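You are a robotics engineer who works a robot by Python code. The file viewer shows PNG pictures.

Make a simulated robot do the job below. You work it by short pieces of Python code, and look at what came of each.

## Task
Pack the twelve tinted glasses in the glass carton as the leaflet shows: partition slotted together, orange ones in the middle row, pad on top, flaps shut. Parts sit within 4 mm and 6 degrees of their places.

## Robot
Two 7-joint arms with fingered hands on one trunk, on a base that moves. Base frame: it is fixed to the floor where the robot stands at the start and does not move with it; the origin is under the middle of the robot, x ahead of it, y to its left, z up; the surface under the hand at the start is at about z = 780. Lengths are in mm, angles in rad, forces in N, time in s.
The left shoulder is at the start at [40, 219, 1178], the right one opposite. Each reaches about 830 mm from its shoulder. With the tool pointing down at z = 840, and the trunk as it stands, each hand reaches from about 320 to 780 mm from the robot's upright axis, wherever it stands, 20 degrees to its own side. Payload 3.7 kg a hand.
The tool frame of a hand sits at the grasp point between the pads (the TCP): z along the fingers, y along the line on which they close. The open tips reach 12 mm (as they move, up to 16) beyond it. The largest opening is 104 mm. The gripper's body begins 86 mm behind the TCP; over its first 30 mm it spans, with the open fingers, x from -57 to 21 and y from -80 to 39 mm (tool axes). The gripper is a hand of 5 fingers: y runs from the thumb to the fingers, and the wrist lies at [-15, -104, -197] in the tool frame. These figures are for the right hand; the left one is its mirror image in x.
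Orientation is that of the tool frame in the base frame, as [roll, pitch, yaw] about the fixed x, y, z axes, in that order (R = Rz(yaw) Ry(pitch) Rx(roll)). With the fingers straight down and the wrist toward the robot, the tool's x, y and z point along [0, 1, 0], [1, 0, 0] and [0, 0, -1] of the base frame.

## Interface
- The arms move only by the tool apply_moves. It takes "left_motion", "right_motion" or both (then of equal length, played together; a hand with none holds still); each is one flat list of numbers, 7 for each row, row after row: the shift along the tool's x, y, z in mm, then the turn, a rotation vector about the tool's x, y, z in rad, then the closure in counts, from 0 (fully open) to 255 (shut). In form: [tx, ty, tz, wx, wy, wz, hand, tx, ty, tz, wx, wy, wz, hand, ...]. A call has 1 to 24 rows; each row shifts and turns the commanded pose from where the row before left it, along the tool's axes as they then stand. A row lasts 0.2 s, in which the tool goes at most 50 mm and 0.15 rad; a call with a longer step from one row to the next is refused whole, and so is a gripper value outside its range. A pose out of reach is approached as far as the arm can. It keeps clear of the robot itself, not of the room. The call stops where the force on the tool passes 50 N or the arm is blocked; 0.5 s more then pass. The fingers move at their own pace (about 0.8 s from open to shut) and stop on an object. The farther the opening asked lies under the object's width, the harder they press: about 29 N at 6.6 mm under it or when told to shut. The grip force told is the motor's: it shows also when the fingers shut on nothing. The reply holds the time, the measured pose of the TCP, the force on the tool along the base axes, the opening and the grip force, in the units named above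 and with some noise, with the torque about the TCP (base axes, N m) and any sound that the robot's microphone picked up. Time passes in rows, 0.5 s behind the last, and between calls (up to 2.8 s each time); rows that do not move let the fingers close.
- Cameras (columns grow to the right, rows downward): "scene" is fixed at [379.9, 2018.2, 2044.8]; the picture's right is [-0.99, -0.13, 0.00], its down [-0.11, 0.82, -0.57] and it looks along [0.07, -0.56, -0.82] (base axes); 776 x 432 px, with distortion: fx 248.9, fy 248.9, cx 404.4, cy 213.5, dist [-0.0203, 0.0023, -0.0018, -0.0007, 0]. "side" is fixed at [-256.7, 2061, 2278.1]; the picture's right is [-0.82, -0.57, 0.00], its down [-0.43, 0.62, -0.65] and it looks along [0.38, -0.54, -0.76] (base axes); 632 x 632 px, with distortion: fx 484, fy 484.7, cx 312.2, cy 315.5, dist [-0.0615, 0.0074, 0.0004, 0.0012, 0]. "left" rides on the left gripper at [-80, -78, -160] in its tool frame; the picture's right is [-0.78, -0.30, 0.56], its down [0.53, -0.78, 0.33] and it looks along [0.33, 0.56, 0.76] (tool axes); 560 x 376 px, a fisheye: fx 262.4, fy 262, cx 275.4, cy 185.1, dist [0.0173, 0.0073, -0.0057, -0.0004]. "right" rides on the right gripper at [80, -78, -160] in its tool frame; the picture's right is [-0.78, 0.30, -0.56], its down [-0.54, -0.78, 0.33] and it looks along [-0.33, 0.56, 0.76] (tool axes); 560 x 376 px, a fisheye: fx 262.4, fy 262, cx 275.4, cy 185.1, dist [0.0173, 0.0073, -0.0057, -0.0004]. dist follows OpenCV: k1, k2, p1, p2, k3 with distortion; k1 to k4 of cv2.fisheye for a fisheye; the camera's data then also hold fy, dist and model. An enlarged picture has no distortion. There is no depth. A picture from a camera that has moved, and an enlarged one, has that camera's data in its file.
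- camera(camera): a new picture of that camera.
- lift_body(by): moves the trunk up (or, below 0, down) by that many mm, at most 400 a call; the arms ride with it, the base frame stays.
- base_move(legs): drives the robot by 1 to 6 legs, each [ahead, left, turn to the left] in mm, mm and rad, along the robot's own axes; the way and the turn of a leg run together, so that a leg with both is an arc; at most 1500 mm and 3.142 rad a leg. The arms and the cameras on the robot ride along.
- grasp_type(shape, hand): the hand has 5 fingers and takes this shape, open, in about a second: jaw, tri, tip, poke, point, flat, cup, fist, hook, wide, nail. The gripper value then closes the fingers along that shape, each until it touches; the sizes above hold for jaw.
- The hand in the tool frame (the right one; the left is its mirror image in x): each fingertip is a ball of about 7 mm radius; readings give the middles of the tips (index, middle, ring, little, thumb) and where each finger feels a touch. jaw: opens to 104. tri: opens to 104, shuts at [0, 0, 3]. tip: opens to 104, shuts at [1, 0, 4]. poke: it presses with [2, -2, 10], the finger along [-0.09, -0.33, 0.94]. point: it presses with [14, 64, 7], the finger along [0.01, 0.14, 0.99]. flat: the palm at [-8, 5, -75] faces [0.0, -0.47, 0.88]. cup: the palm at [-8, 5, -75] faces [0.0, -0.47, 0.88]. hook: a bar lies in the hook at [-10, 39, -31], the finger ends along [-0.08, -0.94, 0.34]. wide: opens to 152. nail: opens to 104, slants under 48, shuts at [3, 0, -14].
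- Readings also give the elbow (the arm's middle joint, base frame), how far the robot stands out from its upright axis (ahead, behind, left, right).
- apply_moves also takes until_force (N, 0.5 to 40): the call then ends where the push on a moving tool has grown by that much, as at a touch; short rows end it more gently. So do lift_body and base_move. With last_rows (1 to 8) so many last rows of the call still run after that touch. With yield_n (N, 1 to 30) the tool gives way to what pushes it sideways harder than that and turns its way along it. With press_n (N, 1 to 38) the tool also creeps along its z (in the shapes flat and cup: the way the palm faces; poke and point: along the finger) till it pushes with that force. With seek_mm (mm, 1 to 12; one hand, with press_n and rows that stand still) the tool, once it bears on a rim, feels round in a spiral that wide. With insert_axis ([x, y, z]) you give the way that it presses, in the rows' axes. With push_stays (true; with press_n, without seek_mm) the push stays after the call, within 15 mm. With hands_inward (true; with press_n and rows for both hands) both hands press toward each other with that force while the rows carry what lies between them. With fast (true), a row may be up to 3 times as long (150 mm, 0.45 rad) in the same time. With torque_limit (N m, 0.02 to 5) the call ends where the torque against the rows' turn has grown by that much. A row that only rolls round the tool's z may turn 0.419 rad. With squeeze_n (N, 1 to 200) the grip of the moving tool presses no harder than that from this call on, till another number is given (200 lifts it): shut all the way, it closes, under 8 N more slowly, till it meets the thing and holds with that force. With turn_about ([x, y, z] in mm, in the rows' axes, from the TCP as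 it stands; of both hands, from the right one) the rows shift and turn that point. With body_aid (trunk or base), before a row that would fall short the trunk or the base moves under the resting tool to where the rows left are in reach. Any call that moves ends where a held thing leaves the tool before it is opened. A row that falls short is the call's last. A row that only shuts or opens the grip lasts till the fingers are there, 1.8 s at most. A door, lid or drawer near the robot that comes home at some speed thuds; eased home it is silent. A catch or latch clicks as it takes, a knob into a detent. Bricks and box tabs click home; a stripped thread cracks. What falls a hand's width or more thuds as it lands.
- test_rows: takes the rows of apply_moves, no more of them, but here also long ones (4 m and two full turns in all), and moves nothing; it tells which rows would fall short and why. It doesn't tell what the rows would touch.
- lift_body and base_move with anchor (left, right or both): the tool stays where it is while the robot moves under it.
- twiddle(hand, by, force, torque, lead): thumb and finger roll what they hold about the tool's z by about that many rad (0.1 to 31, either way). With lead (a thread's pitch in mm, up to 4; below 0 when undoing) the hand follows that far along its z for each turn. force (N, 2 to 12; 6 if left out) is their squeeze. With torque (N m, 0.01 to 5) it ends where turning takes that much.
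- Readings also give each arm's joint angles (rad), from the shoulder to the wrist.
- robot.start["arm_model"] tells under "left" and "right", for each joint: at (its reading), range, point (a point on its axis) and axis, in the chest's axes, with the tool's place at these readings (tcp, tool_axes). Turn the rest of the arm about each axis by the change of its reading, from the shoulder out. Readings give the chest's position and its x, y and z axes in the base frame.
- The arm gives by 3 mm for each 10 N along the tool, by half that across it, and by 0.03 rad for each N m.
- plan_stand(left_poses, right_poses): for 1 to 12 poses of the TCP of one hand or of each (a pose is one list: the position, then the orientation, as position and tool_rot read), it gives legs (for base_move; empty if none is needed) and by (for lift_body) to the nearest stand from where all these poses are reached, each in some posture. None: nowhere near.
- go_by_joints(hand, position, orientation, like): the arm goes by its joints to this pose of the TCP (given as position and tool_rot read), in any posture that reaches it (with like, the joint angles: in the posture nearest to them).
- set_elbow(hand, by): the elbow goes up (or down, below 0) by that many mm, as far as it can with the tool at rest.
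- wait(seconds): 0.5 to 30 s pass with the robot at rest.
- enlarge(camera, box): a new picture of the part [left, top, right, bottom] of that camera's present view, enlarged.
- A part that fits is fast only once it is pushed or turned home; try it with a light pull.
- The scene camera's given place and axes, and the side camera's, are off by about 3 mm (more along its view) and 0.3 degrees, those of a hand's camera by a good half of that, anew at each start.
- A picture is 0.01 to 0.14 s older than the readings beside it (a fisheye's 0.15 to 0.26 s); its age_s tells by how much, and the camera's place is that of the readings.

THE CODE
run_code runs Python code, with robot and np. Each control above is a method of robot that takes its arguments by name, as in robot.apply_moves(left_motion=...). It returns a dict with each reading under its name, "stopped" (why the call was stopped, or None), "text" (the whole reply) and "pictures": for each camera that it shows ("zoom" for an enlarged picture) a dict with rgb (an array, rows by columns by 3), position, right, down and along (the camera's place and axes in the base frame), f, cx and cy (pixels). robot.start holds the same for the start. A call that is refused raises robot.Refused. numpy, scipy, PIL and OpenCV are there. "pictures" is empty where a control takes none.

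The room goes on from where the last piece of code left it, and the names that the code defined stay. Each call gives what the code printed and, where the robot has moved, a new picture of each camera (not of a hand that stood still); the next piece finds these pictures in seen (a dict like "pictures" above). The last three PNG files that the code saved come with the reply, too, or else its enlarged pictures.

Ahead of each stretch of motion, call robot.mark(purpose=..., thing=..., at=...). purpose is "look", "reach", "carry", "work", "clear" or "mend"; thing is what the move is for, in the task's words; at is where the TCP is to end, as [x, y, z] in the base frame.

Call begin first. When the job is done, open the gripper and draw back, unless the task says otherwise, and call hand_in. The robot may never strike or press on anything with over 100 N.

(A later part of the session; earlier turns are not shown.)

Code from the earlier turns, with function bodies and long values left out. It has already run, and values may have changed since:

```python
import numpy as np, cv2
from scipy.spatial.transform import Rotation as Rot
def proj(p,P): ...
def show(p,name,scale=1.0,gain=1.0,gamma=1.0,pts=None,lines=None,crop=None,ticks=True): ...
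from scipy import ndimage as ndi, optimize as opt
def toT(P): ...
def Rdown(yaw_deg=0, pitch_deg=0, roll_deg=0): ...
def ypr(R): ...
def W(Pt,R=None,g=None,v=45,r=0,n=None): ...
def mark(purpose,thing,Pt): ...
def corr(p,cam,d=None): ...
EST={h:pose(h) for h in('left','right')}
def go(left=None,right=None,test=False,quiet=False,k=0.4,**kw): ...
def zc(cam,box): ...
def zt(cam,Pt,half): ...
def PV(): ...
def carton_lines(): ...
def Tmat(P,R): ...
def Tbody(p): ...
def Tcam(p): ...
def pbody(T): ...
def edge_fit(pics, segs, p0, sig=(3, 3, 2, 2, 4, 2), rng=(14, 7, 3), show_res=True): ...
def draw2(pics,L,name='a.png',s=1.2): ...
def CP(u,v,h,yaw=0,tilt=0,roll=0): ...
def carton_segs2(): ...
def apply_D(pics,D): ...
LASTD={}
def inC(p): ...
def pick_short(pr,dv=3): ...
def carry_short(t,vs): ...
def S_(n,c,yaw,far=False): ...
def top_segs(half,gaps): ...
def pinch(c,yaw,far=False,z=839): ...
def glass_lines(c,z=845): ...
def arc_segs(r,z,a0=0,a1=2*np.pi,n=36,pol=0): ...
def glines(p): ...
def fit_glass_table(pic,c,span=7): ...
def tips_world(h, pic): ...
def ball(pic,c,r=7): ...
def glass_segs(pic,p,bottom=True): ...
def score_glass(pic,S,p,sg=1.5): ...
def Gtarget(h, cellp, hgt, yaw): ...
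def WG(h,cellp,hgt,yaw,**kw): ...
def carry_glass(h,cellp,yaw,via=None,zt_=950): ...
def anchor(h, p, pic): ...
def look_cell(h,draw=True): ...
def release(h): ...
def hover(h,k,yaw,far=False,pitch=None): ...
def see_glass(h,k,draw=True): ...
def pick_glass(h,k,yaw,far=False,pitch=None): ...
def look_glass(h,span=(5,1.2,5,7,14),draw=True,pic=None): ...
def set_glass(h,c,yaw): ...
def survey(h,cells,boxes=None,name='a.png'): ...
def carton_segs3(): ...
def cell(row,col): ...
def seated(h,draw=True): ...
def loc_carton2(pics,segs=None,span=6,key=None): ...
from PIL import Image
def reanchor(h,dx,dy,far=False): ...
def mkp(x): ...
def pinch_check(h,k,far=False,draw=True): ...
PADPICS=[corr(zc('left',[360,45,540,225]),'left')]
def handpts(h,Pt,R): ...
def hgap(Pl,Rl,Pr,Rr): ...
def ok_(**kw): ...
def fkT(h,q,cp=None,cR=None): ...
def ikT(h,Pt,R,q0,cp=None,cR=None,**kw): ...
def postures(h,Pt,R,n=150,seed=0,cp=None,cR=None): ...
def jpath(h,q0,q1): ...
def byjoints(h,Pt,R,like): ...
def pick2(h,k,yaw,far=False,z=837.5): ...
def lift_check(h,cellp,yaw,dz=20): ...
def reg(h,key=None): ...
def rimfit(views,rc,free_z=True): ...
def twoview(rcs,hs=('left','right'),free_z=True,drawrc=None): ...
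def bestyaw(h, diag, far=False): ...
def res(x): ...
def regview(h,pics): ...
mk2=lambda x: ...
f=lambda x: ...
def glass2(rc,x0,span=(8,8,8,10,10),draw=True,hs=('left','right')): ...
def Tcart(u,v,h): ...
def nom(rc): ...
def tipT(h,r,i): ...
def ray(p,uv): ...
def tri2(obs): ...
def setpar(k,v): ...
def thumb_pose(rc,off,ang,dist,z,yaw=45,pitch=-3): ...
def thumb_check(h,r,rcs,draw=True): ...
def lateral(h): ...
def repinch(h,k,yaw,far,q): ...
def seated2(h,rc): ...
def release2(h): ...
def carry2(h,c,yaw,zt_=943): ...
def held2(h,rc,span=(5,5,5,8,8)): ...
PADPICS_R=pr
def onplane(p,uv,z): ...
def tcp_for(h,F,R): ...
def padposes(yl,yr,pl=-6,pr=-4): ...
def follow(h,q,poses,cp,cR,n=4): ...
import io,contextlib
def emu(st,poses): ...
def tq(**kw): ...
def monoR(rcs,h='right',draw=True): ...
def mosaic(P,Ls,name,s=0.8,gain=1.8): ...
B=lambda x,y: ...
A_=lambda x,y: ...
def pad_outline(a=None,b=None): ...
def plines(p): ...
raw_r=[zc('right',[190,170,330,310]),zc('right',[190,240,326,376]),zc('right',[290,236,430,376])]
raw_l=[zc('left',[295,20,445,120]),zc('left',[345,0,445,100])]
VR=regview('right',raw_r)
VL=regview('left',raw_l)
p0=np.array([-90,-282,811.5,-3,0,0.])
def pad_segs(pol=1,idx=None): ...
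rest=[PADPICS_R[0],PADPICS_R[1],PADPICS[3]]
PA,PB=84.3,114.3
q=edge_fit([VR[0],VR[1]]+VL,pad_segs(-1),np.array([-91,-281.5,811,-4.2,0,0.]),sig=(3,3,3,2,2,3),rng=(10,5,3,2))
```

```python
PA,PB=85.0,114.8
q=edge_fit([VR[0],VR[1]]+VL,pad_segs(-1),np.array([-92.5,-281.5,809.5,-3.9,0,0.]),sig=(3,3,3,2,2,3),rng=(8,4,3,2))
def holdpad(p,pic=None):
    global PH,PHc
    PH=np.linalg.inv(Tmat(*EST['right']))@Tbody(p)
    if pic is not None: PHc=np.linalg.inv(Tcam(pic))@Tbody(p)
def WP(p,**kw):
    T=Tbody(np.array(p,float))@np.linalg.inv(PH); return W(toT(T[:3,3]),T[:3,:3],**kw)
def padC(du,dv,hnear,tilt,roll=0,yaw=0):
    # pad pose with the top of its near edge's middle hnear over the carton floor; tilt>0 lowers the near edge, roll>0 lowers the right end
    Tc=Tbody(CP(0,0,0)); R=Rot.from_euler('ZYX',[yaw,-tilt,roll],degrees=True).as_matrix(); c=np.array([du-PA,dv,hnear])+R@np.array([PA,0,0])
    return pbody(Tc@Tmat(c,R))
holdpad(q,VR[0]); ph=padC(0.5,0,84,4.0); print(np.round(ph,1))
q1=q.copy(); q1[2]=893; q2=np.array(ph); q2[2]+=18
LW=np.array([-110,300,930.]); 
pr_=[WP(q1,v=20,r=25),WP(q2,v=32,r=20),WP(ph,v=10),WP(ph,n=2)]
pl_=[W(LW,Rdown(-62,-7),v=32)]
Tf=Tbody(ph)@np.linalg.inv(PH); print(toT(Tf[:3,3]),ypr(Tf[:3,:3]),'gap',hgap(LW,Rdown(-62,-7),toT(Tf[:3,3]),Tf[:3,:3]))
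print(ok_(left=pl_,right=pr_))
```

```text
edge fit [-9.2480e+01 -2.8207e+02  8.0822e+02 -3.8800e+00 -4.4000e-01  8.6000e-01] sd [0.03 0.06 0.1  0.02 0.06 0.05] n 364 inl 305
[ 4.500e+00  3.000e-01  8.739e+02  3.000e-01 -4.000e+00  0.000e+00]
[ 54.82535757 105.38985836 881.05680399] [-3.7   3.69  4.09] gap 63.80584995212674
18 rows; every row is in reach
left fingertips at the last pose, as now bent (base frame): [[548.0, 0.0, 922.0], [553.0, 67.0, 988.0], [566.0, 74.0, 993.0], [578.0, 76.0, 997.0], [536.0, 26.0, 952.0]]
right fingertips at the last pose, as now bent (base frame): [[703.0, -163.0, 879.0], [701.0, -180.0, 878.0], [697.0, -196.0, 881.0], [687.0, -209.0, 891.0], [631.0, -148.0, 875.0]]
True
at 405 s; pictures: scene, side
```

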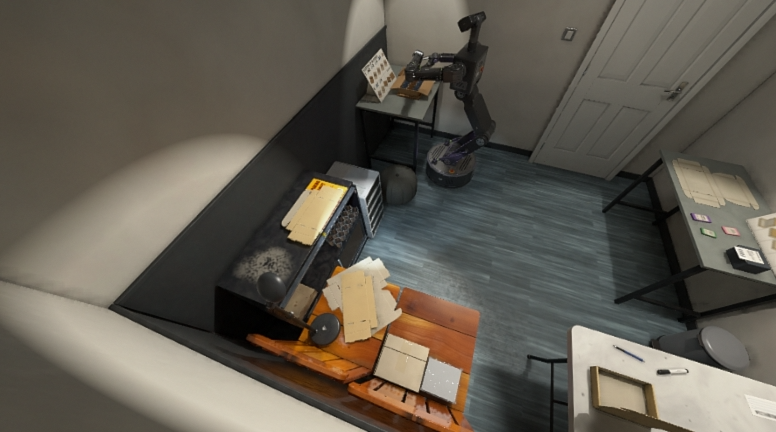

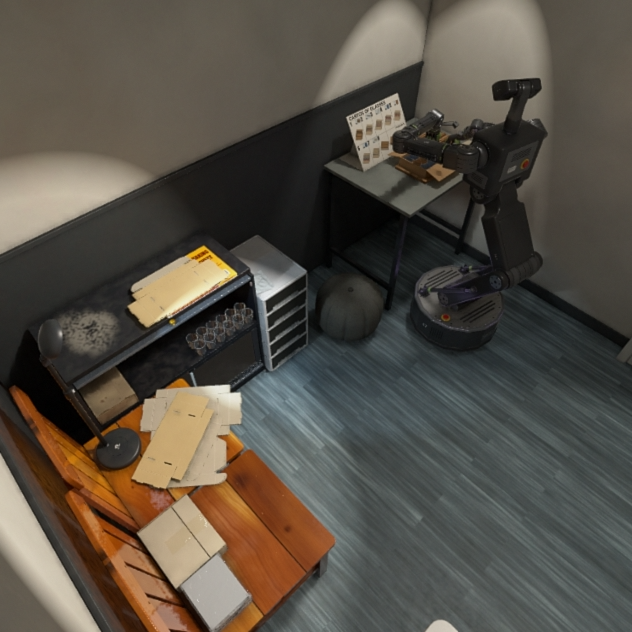

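```python
import inspect
assert ok_(left=pl_,right=pr_)
mark('carry','pad',toT(pr_[-1]['P']))
r=go(left=pl_,right=pr_)
print(r['text'])
```

```text
18 rows; every row is in reach
left fingertips at the last pose, as now bent (base frame): [[548.0, 0.0, 922.0], [553.0, 67.0, 988.0], [566.0, 74.0, 993.0], [578.0, 76.0, 997.0], [536.0, 26.0, 952.0]]
right fingertips at the last pose, as now bent (base frame): [[703.0, -163.0, 879.0], [701.0, -180.0, 878.0], [697.0, -196.0, 881.0], [687.0, -209.0, 891.0], [631.0, -148.0, 875.0]]
stopped: None | t 409.7 | base [131.2, 21.4, -0.375] chest [135.3, 21.6, 1180.2]
   left_mean force [-0.14, 0.15, -0.07]
   right_mean force [0.3, -0.01, -0.36]
   right_touch [[6.3, 33.4, 4.1], [-10.4, 34.2, 3.4], [-27.5, 35.1, 1.2], None, [1.3, -31.7, 3.5]]
  left: T [-111.   299.3  927.8] ypr [-61.72  -6.85  -0.12] F [0.7, -0.3, 0.4] gap 0.0 grip 0.1 elbow [-247.  646. 1156.] q [ 1.37  1.22 -1.51  2.28  1.33 -1.    0.2 ]
  right: T [ 56.4 105.6 879.4] ypr [-3.94  3.58  3.56] F [-0.2, 0.2, -0.5] gap 59.1 grip 16.1 elbow [-256. -123.  998.] q [ 0.91  0.15 -1.02  1.52  0.32 -1.4   0.93]
   est left [-110.4  299.7  929.1] [-6.189e+01 -6.940e+00 -5.000e-02]
   est right [ 55.4 105.5 880.4] [-3.8   3.65  3.88]
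clock: 409.7
left_position: [541.7, 64.4, 927.8]
left_tool_rot: [-3.022, 0.002, 0.294]
left_ft_force: [0.7, -0.3, 0.4]
left_mean force: [-0.14, 0.15, -0.07]
left_torque: [0.03, 0.02, -0.02]
left_finger_gap: 0.0
left_finger_force: 0.1
left_shape: point
left_fingertips: [[-14.2, 63.2, 0.0], [9.7, -6.9, -58.0], [25.0, -9.5, -62.7], [36.4, -8.9, -67.3], [-17.4, 30.8, -27.9]]
left_joint angles: [1.372, 1.215, -1.513, 2.285, 1.33, -1.0, 0.202]
left_elbow: [476.7, 430.8, 1156.2]
right_position: [667.3, -158.7, 879.4]
right_tool_rot: [3.079, -0.062, 1.306]
right_ft_force: [-0.2, 0.2, -0.5]
right_mean force: [0.3, -0.01, -0.36]
right_torque: [0.04, -0.01, 0.02]
right_finger_gap: 59.1
right_finger_force: 16.1
right_shape: jaw
right_fingertips: [[6.2, 37.2, 4.2], [-10.6, 37.9, 4.7], [-26.8, 40.0, 0.2], [-41.9, 34.6, -12.3], [1.1, -37.4, 2.3]]
right_touch: [[6.3, 33.4, 4.1], [-10.4, 34.2, 3.4], [-27.5, 35.1, 1.2], -, [1.3, -31.7, 3.5]]
right_joint angles: [0.909, 0.152, -1.018, 1.515, 0.323, -1.395, 0.932]
right_elbow: [315.8, -320.9, 997.5]
left joints allow a turn about the tool's z of: [3.491, -2.269]
right joints allow a turn about the tool's z of: [1.396, -1.92]
trunk travel left (down, up): [-417.0, 55.0]
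robot x, y, heading: [131.2, 21.4, -0.375]
stands out: [632.0, 332.0, 576.0, 320.0]
chest position: [135.3, 21.6, 1180.2]
chest axes: [[0.9299, -0.3678, -0.0021], [0.3678, 0.9299, -0.0013], [0.0025, 0.0005, 1.0]]
at 410 s; pictures: scene, right, left, side
```

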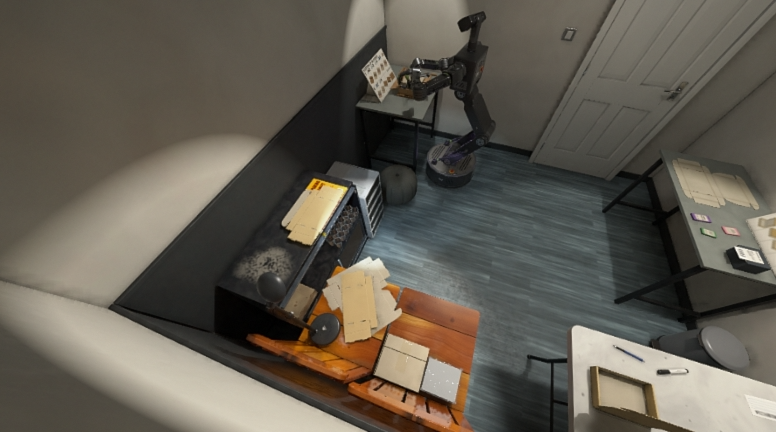

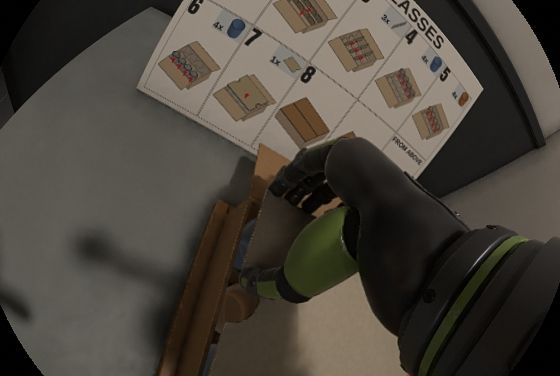

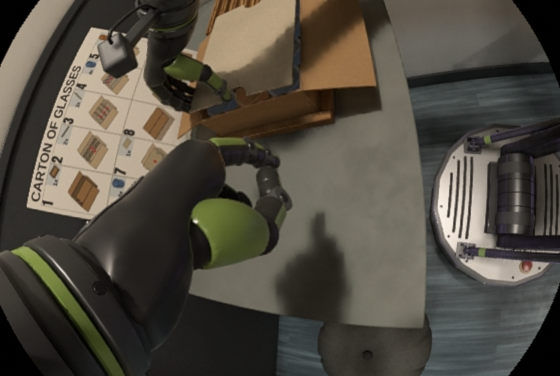

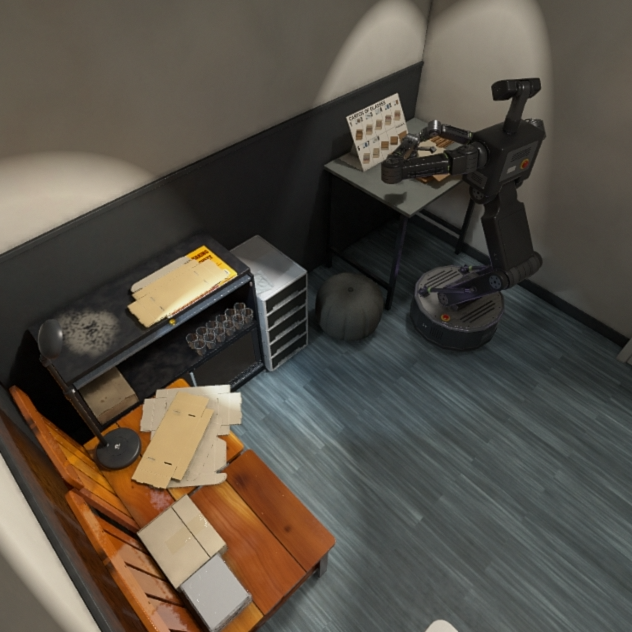

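```python
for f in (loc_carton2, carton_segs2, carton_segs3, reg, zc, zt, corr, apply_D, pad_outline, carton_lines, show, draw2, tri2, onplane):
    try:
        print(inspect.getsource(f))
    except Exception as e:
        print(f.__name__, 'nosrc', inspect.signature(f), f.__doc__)
pL=robot.enlarge(camera='left',box=[170,0,400,150])['pictures']['zoom']
pR=robot.enlarge(camera='right',box=[150,130,400,376])['pictures']['zoom']
Image.fromarray(np.clip(pL['rgb']*1.6,0,255).astype(np.uint8)).save('a.png')
Image.fromarray(np.clip(pR['rgb']*1.8,0,255).astype(np.uint8)).save('b.png')
print(pL['rgb'].shape,pR['rgb'].shape)
```

```text
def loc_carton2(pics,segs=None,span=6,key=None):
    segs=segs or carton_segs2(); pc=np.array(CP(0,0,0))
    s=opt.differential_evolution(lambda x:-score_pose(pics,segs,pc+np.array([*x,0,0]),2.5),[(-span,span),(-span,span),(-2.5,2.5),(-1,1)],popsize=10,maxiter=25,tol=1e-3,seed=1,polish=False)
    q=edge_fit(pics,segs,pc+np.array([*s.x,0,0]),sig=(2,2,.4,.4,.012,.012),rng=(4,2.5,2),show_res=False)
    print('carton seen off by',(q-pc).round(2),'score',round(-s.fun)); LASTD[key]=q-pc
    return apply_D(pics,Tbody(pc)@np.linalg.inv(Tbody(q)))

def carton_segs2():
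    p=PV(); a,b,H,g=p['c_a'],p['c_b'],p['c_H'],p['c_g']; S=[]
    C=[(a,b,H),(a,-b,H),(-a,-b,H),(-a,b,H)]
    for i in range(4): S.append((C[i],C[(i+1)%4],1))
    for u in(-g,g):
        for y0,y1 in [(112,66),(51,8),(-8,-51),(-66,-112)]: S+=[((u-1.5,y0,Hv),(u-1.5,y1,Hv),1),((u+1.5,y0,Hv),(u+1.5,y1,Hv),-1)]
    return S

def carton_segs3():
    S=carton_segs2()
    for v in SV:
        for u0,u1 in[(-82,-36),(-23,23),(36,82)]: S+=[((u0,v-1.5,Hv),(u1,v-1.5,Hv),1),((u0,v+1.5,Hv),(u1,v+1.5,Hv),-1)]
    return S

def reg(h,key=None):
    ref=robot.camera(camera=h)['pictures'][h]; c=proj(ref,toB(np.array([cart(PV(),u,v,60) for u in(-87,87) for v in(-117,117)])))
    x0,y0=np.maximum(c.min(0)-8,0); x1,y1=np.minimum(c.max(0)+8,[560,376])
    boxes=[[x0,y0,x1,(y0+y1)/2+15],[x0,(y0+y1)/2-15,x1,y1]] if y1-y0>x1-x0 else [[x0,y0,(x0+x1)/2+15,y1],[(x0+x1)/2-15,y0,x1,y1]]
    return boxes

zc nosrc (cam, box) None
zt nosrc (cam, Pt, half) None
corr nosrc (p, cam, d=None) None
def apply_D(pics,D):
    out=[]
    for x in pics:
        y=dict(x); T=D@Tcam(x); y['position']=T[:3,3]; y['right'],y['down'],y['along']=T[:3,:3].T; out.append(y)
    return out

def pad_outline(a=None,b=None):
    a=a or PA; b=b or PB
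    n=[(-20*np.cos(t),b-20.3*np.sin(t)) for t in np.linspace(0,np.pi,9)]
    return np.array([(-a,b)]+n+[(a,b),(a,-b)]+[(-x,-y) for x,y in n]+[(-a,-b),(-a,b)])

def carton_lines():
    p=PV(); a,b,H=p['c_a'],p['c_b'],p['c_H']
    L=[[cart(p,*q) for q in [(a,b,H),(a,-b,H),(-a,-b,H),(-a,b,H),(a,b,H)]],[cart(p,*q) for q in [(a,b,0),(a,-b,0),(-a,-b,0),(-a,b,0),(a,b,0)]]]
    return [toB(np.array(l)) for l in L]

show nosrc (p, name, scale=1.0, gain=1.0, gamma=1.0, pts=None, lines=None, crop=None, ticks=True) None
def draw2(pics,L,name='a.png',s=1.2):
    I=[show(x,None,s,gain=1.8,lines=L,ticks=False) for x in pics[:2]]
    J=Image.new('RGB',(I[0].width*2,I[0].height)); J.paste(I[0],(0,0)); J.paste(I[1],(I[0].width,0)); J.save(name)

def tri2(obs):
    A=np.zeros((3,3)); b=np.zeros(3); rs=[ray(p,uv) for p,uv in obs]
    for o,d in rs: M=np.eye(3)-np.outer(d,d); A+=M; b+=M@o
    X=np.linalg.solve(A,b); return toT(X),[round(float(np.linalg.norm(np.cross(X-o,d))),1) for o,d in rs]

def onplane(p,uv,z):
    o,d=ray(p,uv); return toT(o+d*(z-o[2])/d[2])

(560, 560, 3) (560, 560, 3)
at 410 s; pictures: a.png, b.png
```

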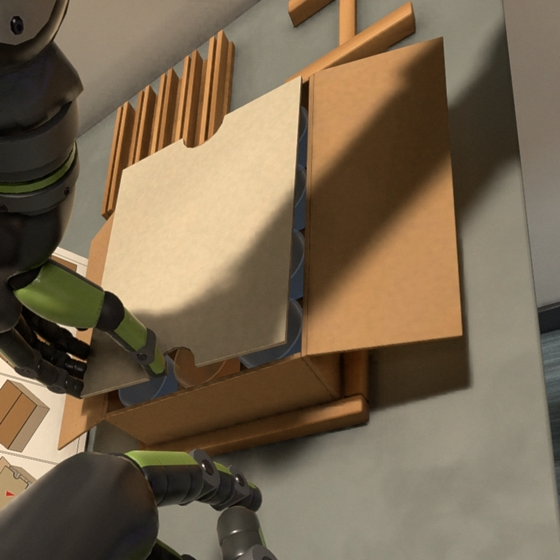

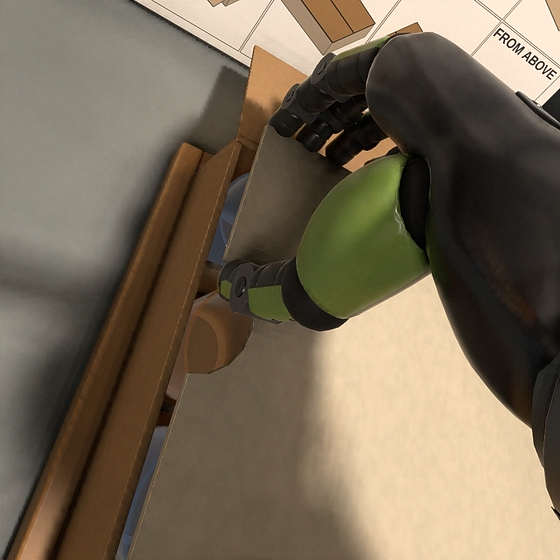

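```python
ZL=[zc('left',b) for b in ([185,0,310,125],[255,0,385,125])]
ZR=[zc('right',b) for b in ([170,130,320,280],[150,240,290,376])]
def padnow(): return pbody(Tmat(*EST['right'])@PH)
p0=padnow(); print(p0, inC(p0))
mosaic(ZL+ZR,plines(p0)+carton_lines(),'a.png',s=1.0)
```

```text
[ 4.89780050e+00  4.53375261e-01  8.73701409e+02  2.04204505e-01
 -3.93996985e+00 -2.09016081e-01] [ 0.698594    0.1497195  89.70140938 -0.0957955  -3.93996985 -0.20901608]
at 410 s; pictures: a.png
```

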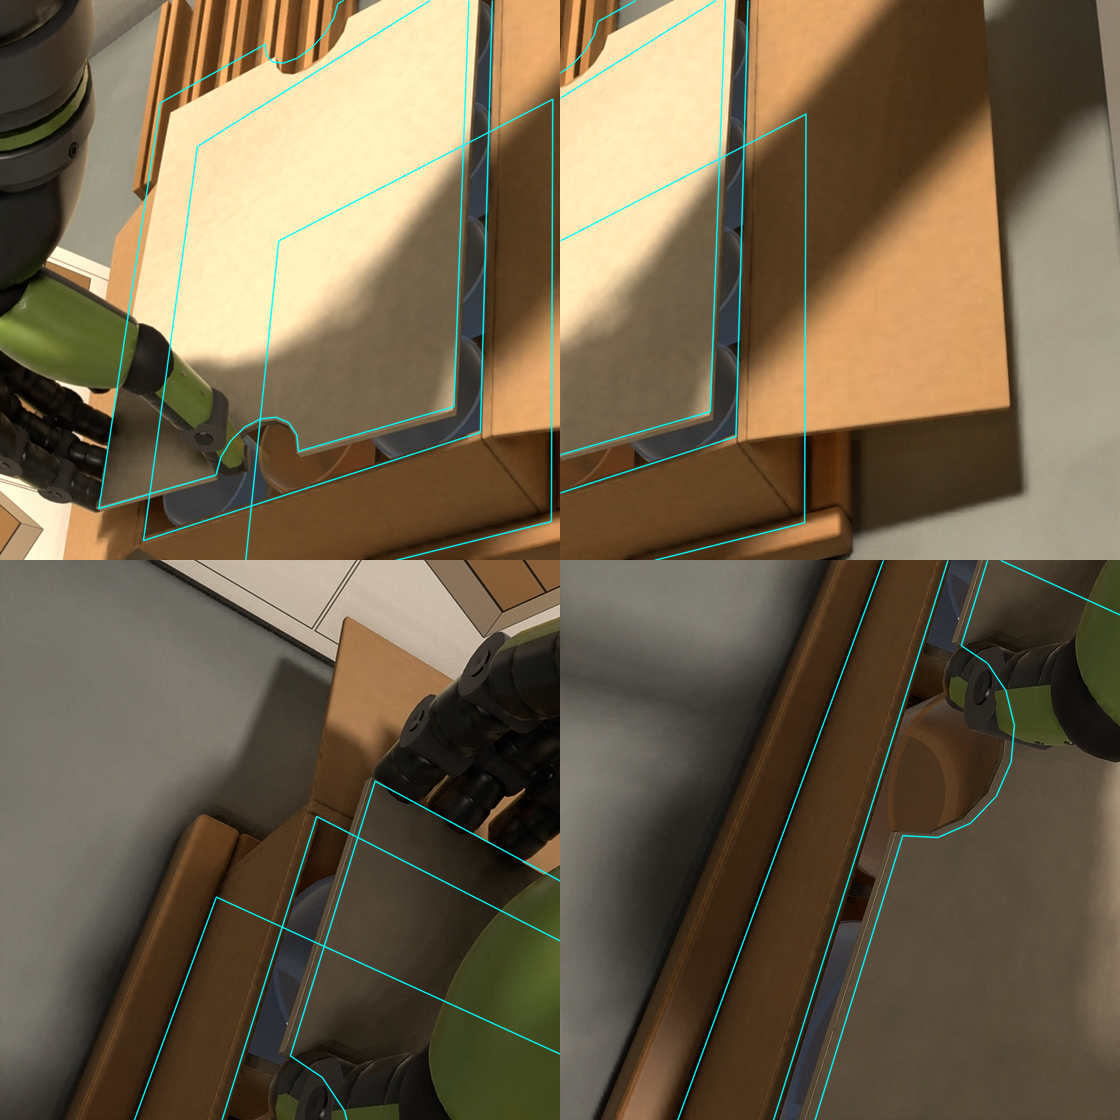

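```python
def padpt(p,x,y,z=0): return toT((Tbody(p)@np.array([x,y,z,1]))[:3])
pts={'nl':Tcart(-86,116,75),'nr':Tcart(-86,-116,75),'fl':Tcart(86,116,80),'fr':padpt(p0,85,-115)}
ZC={k:zt('left',v,22) for k,v in pts.items()}
ZC['Rfl']=zt('right',Tcart(86,116,82),24); ZC['Rn']=zt('right',Tcart(-25,116,78),24)
ims=[show(x,None,1.0,gain=2.0,lines=plines(p0)+carton_lines()[:1]) for x in ZC.values()]
print([i.size for i in ims])
w,h=ims[0].size
J=Image.new('RGB',(w*3,h*2))
for i,I in enumerate(ims): J.paste(I,((i%3)*w,(i//3)*h))
J.save('a.png')
```

```text
[(560, 560), (560, 560), (560, 560), (560, 560), (560, 560), (560, 560)]
at 410 s; pictures: a.png
```

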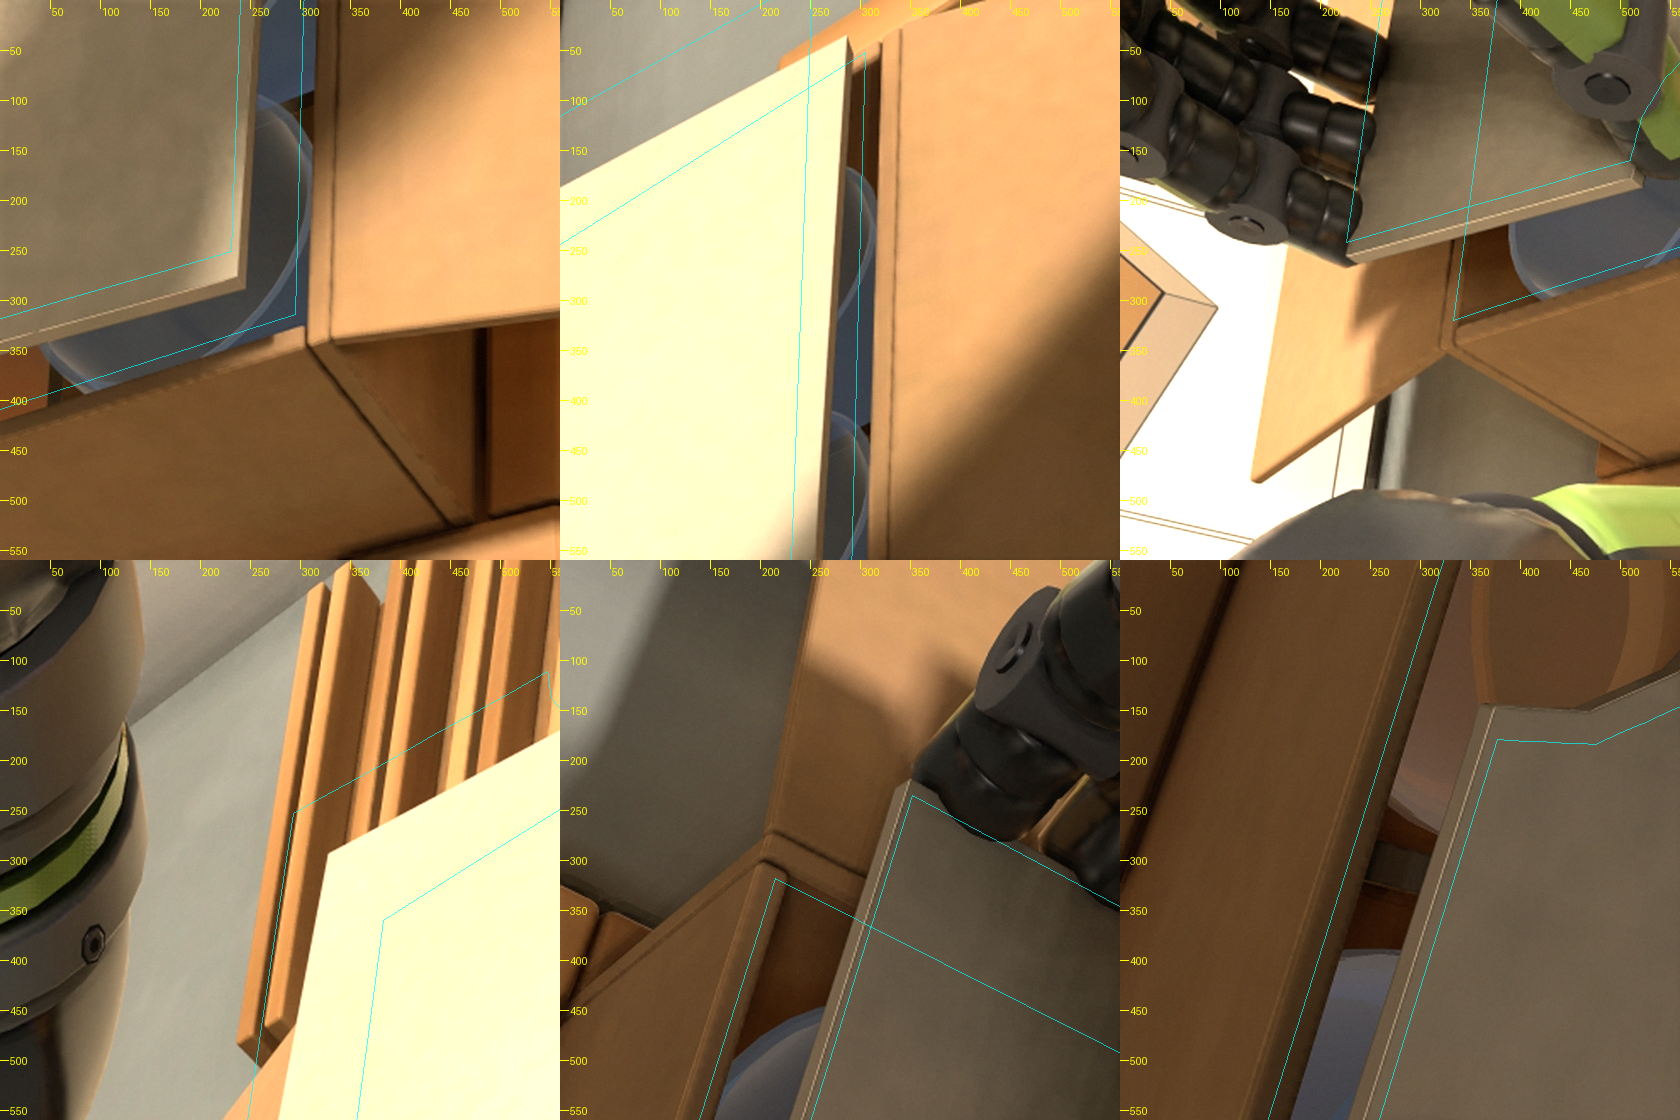

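```python
pv=PV(); ca,cb,cH=pv['c_a'],pv['c_b'],pv['c_H']; print(ca,cb,cH)
TC=Tbody(CP(0,0,0))
def bundle(obs,p0,cams=('L','R'),sig=(3,3,4,2,3,3)):
    # obs: (cam, pic, kind, model point or (a,b) line, uv)
    def res(x):
        Tp=Tbody(x[:6]); out=[(x[:6]-p0)/np.array(sig)]
        D={}
        for i,c in enumerate(cams):
            d=x[6+6*i:12+6*i]; out.append(d/np.array([2,2,2,.25,.25,.25])); D[c]=d
        for c,pic,kind,m,uv in obs:
            T=Tp if kind=='p' else TC; d=D[c]; o=np.array(pic['position'])
            def pr(q):
                X=(T@np.array([*q,1]))[:3]; X=o+Rot.from_rotvec(np.radians(d[3:])).apply(X-o)+d[:3]
                return proj(pic,X[None])[0]
            mm=np.linalg.norm((T@np.array([*(m if np.ndim(m)==1 else m[0]),1]))[:3]-o)/pic['f']
            if np.ndim(m)==1: out.append((pr(m)-uv)*mm/0.5)
            else:
                a,b=pr(m[0]),pr(m[1]); t=(b-a)/np.linalg.norm(b-a); out.append([((uv[0]-a[0])*t[1]-(uv[1]-a[1])*t[0])*mm/0.5])
        return np.concatenate(out)
    s=opt.least_squares(res,np.r_[p0,np.zeros(6*len(cams))]); sd=np.sqrt(np.diag(np.linalg.inv(s.jac.T@s.jac)))
    print('pad in C',inC(s.x[:6]).round(2),'sd',sd[:6].round(2)); print('cam',s.x[6:].round(2)); print('res mm',(s.fun[6+6*len(cams):]*.5).round(1))
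    Tr=np.linalg.inv(TC)@Tbody(s.x[:6])
    for n,q in dict(nl=(-PA,PB),nr=(-PA,-PB),fl=(PA,PB),fr=(PA,-PB)).items(): print(n,(Tr@np.array([*q,0,1]))[:3].round(1))
    return s.x
obs=[('L',ZC['nl'],'p',(-PA,PB,0),(238,276)),('L',ZC['nl'],'c',(-ca,cb,cH),(306,326)),
('L',ZC['nr'],'p',(-PA,-PB,0),(288,36)),('L',ZC['nr'],'c',(-ca,-cb,cH),(321,56)),
('L',ZC['fl'],'p',(PA,PB,0),(230,253)),('L',ZC['fl'],'p',(20,PB,0),(512,174)),('L',ZC['fl'],'c',(ca,cb,cH),(335,330)),
('L',ZC['fr'],'p',(PA,-PB,0),(329,294)),
('R',ZC['Rfl'],'p',(PA,PB,0),(352,219)),('R',ZC['Rfl'],'c',(ca,cb,cH),(225,312)),
('R',ZC['Rn'],'p',(-20,PB,0),(376,147)),('R',ZC['Rn'],'c',((0,cb,cH),(-50,cb,cH)),(336,0)),('R',ZC['Rn'],'c',((0,cb,cH),(-50,cb,cH)),(163,560))]
xb=bundle(obs,p0)
```

```text
86.7208936075158 116.67010644983547 68.29966424992737
pad in C [ 1.07  1.47 85.43 -0.37 -3.94  1.76] sd [0.44 0.49 0.52 0.13 0.21 0.17]
cam [-1.02  2.81  1.14  0.17 -0.07 -0.19  1.04 -0.89 -0.09 -0.08  0.01  0.1 ]
res mm [ 0.1 -0.2 -0.  -0.1 -0.2  0.  -0.3  0.1 -0.5  0.4  0.2  0.4  0.5 -0.6
  0.2 -0.2  0.1  0.1 -0.  -0.1  0.3  0.1  0.2  0.3]
nl [-83.2 116.8  83.1]
nr [ -84.2 -112.7   76.1]
fl [ 86.4 115.7  94.8]
fr [  85.4 -113.8   87.8]
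at 410 s; pictures: none, as the robot has not moved
```

```python
holdpad(xb[:6],ZC['Rfl'])
p1=padC(0.0,0,73.5,4.3,0,0)
pr_=[WP(p1,v=4),WP(p1,n=2)]
assert ok_(right=pr_)
mark('carry','pad',toT(pr_[-1]['P']))
r=go(right=pr_)
def corners(p0):
    pts={'nl':Tcart(-86,116,70),'nr':Tcart(-86,-116,70),'fl':Tcart(86,116,75),'fr':padpt(p0,85,-115)}
    Z={k:zt('left',v,22) for k,v in pts.items()}
    Z['Rfl']=zt('right',Tcart(86,116,76),24); Z['Rn']=zt('right',Tcart(-25,116,72),24)
    ims=[show(x,None,1.0,gain=1.5 if k[0]!='R' else 2.6,lines=plines(p0)+carton_lines()[:1]) for k,x in Z.items()]
    w,h=ims[0].size; J=Image.new('RGB',(w*3,h*2))
    for i,I in enumerate(ims): J.paste(I,((i%3)*w,(i//3)*h))
    J.save('a.png'); return Z
p0=padnow(); ZC=corners(p0)
```

```text
5 rows; every row is in reach
right fingertips at the last pose, as now bent (base frame): [[701.0, -163.0, 871.0], [698.0, -180.0, 870.0], [696.0, -196.0, 874.0], [685.0, -209.0, 885.0], [629.0, -149.0, 866.0]]
stopped: None | t 410.8 | base [131.2, 21.4, -0.375] chest [134.7, 20.8, 1179.7]
   left_mean force [-0.25, 0.16, -0.17]
   right_mean force [0.18, 0.33, -0.25]
   right_touch [[6.2, 33.2, 4.7], [-10.6, 33.2, 3.9], [-28.8, 36.1, 0.4], None, [1.3, -32.0, 3.0]]
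  right: T [ 52.8 104.8 873. ] ypr [-3.71  4.21  2.24] F [-0.3, -0.2, 0.6] gap 59.1 grip 15.9 elbow [-256. -127.  996.] q [ 0.91  0.16 -1.05  1.52  0.31 -1.39  0.95]
   est right [ 53.3 104.6 872.4] [-3.55  4.16  2.18]
at 411 s; pictures: scene, right, side, a.png
```

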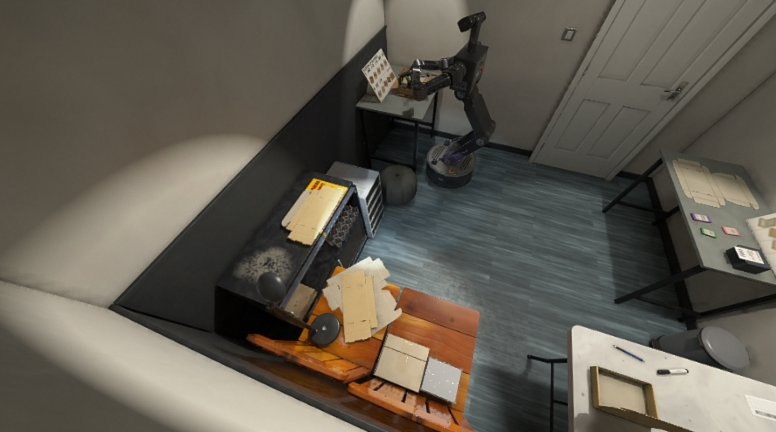

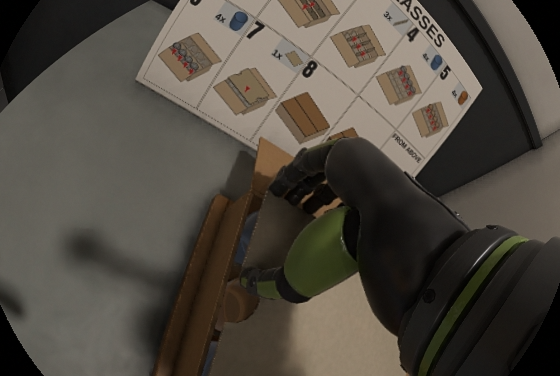

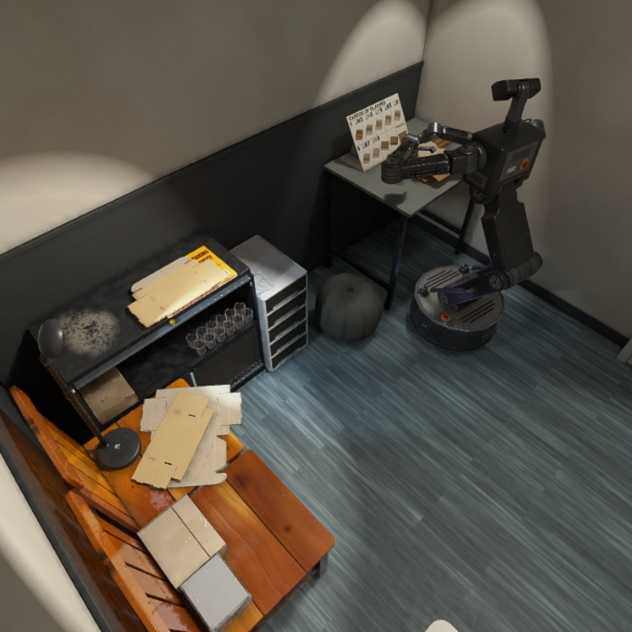

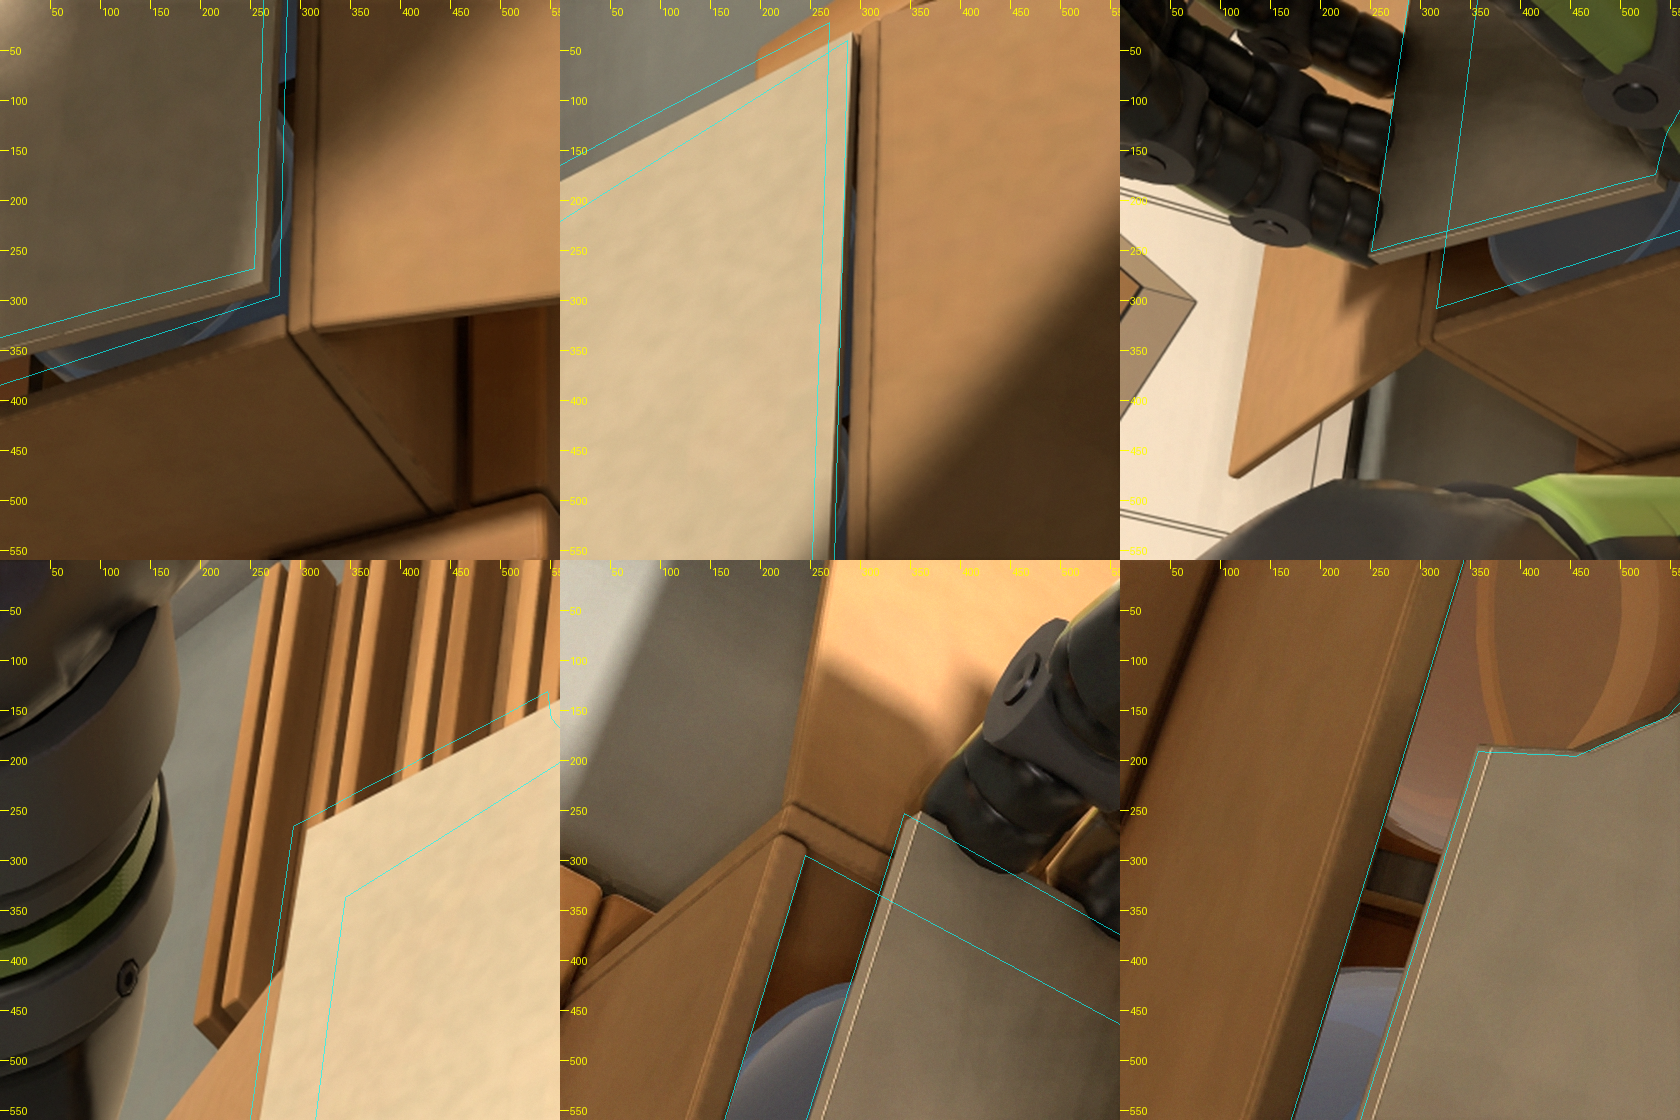

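```python
obs=[('L',ZC['nl'],'p',(-PA,PB,0),(263,282)),('L',ZC['nl'],'c',(-ca,cb,cH),(288,314)),
('L',ZC['nr'],'p',(-PA,-PB,0),(292,33)),('L',ZC['nr'],'c',((-ca,0,cH),(-ca,-cb,cH)),(300,60)),
('L',ZC['fl'],'p',(PA,PB,0),(252,257)),('L',ZC['fl'],'p',(20,PB,0),(535,181)),('L',ZC['fl'],'c',(ca,cb,cH),(315,321)),
('L',ZC['fr'],'p',(PA,-PB,0),(307,269)),
('R',ZC['Rfl'],'p',(PA,PB,0),(361,251)),('R',ZC['Rfl'],'c',(ca,cb,cH),(246,286)),
('R',ZC['Rn'],'p',(-20,PB,0),(372,188)),('R',ZC['Rn'],'c',((0,cb,cH),(-50,cb,cH)),(345,0)),('R',ZC['Rn'],'c',((0,cb,cH),(-50,cb,cH)),(173,560))]
xb=bundle(obs,p0); print(inC(p0).round(2))
```

```text
pad in C [-1.82 -0.46 80.29 -0.47 -4.37  0.34] sd [0.59 0.54 0.86 0.15 0.22 0.22]
cam [-0.97  3.31  0.81  0.21 -0.19 -0.13  0.58 -0.06  0.48  0.   -0.02  0.07]
res mm [-0.1  0.  -0.2 -0.1 -0.2 -0.  -0.2 -0.3 -0.3  0.4  0.1  0.4  0.1  0.1
  0.  -0.1 -0.   0.2  0.1 -0.1 -0.   0.   0. ]
nl [-85.7 115.   74.5]
nr [ -87.5 -114.6   73.1]
fl [ 83.8 113.6  87.4]
fr [  82.  -116.    86.1]
[-7.800e-01  2.000e-01  8.019e+01 -1.100e-01 -4.340e+00  4.000e-02]
at 411 s; pictures: none, as the robot has not moved
```

```python
holdpad(xb[:6],ZC['Rfl'])
p1=padC(0.3,0,72.3,4.3,0,-0.05); p2=padC(0.3,0,66.6,4.3,0,-0.05)
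pr_=[WP(p1,n=2),WP(p2,n=3),WP(p2,n=2)]
assert ok_(right=pr_)
mark('carry','pad',toT(pr_[-1]['P']))
r=go(right=pr_,until_force=3)
p0=padnow(); print(inC(p0).round(2)); ZC=corners(p0)
```

```text
7 rows; every row is in reach
right fingertips at the last pose, as now bent (base frame): [[703.0, -163.0, 863.0], [700.0, -179.0, 862.0], [697.0, -196.0, 866.0], [687.0, -208.0, 877.0], [630.0, -149.0, 858.0]]
stopped: None | t 412.5 | base [131.2, 21.4, -0.375] chest [134.7, 20.8, 1179.7]
   left_mean force [-0.11, 0.19, 0.06]
   right_mean force [-0.17, 0.32, 0.12]
   right_touch [[6.1, 32.8, 3.2], [-10.9, 34.5, 4.1], [-28.1, 34.1, 1.0], None, [1.0, -31.9, 2.5]]
  right: T [ 53.5 104.5 863.5] ypr [-3.1   4.21  1.67] F [-0.8, -0.7, -0.1] gap 57.8 grip 13.9 elbow [-256. -125.  992.] q [ 0.9   0.16 -1.06  1.5   0.3  -1.37  0.95]
   est right [ 54.1 105.  864. ] [-3.12  4.15  1.77]
[-3.000e-01 -4.400e-01  7.272e+01 -4.000e-02 -4.340e+00 -7.000e-02]
at 413 s; pictures: scene, right, side, a.png
```

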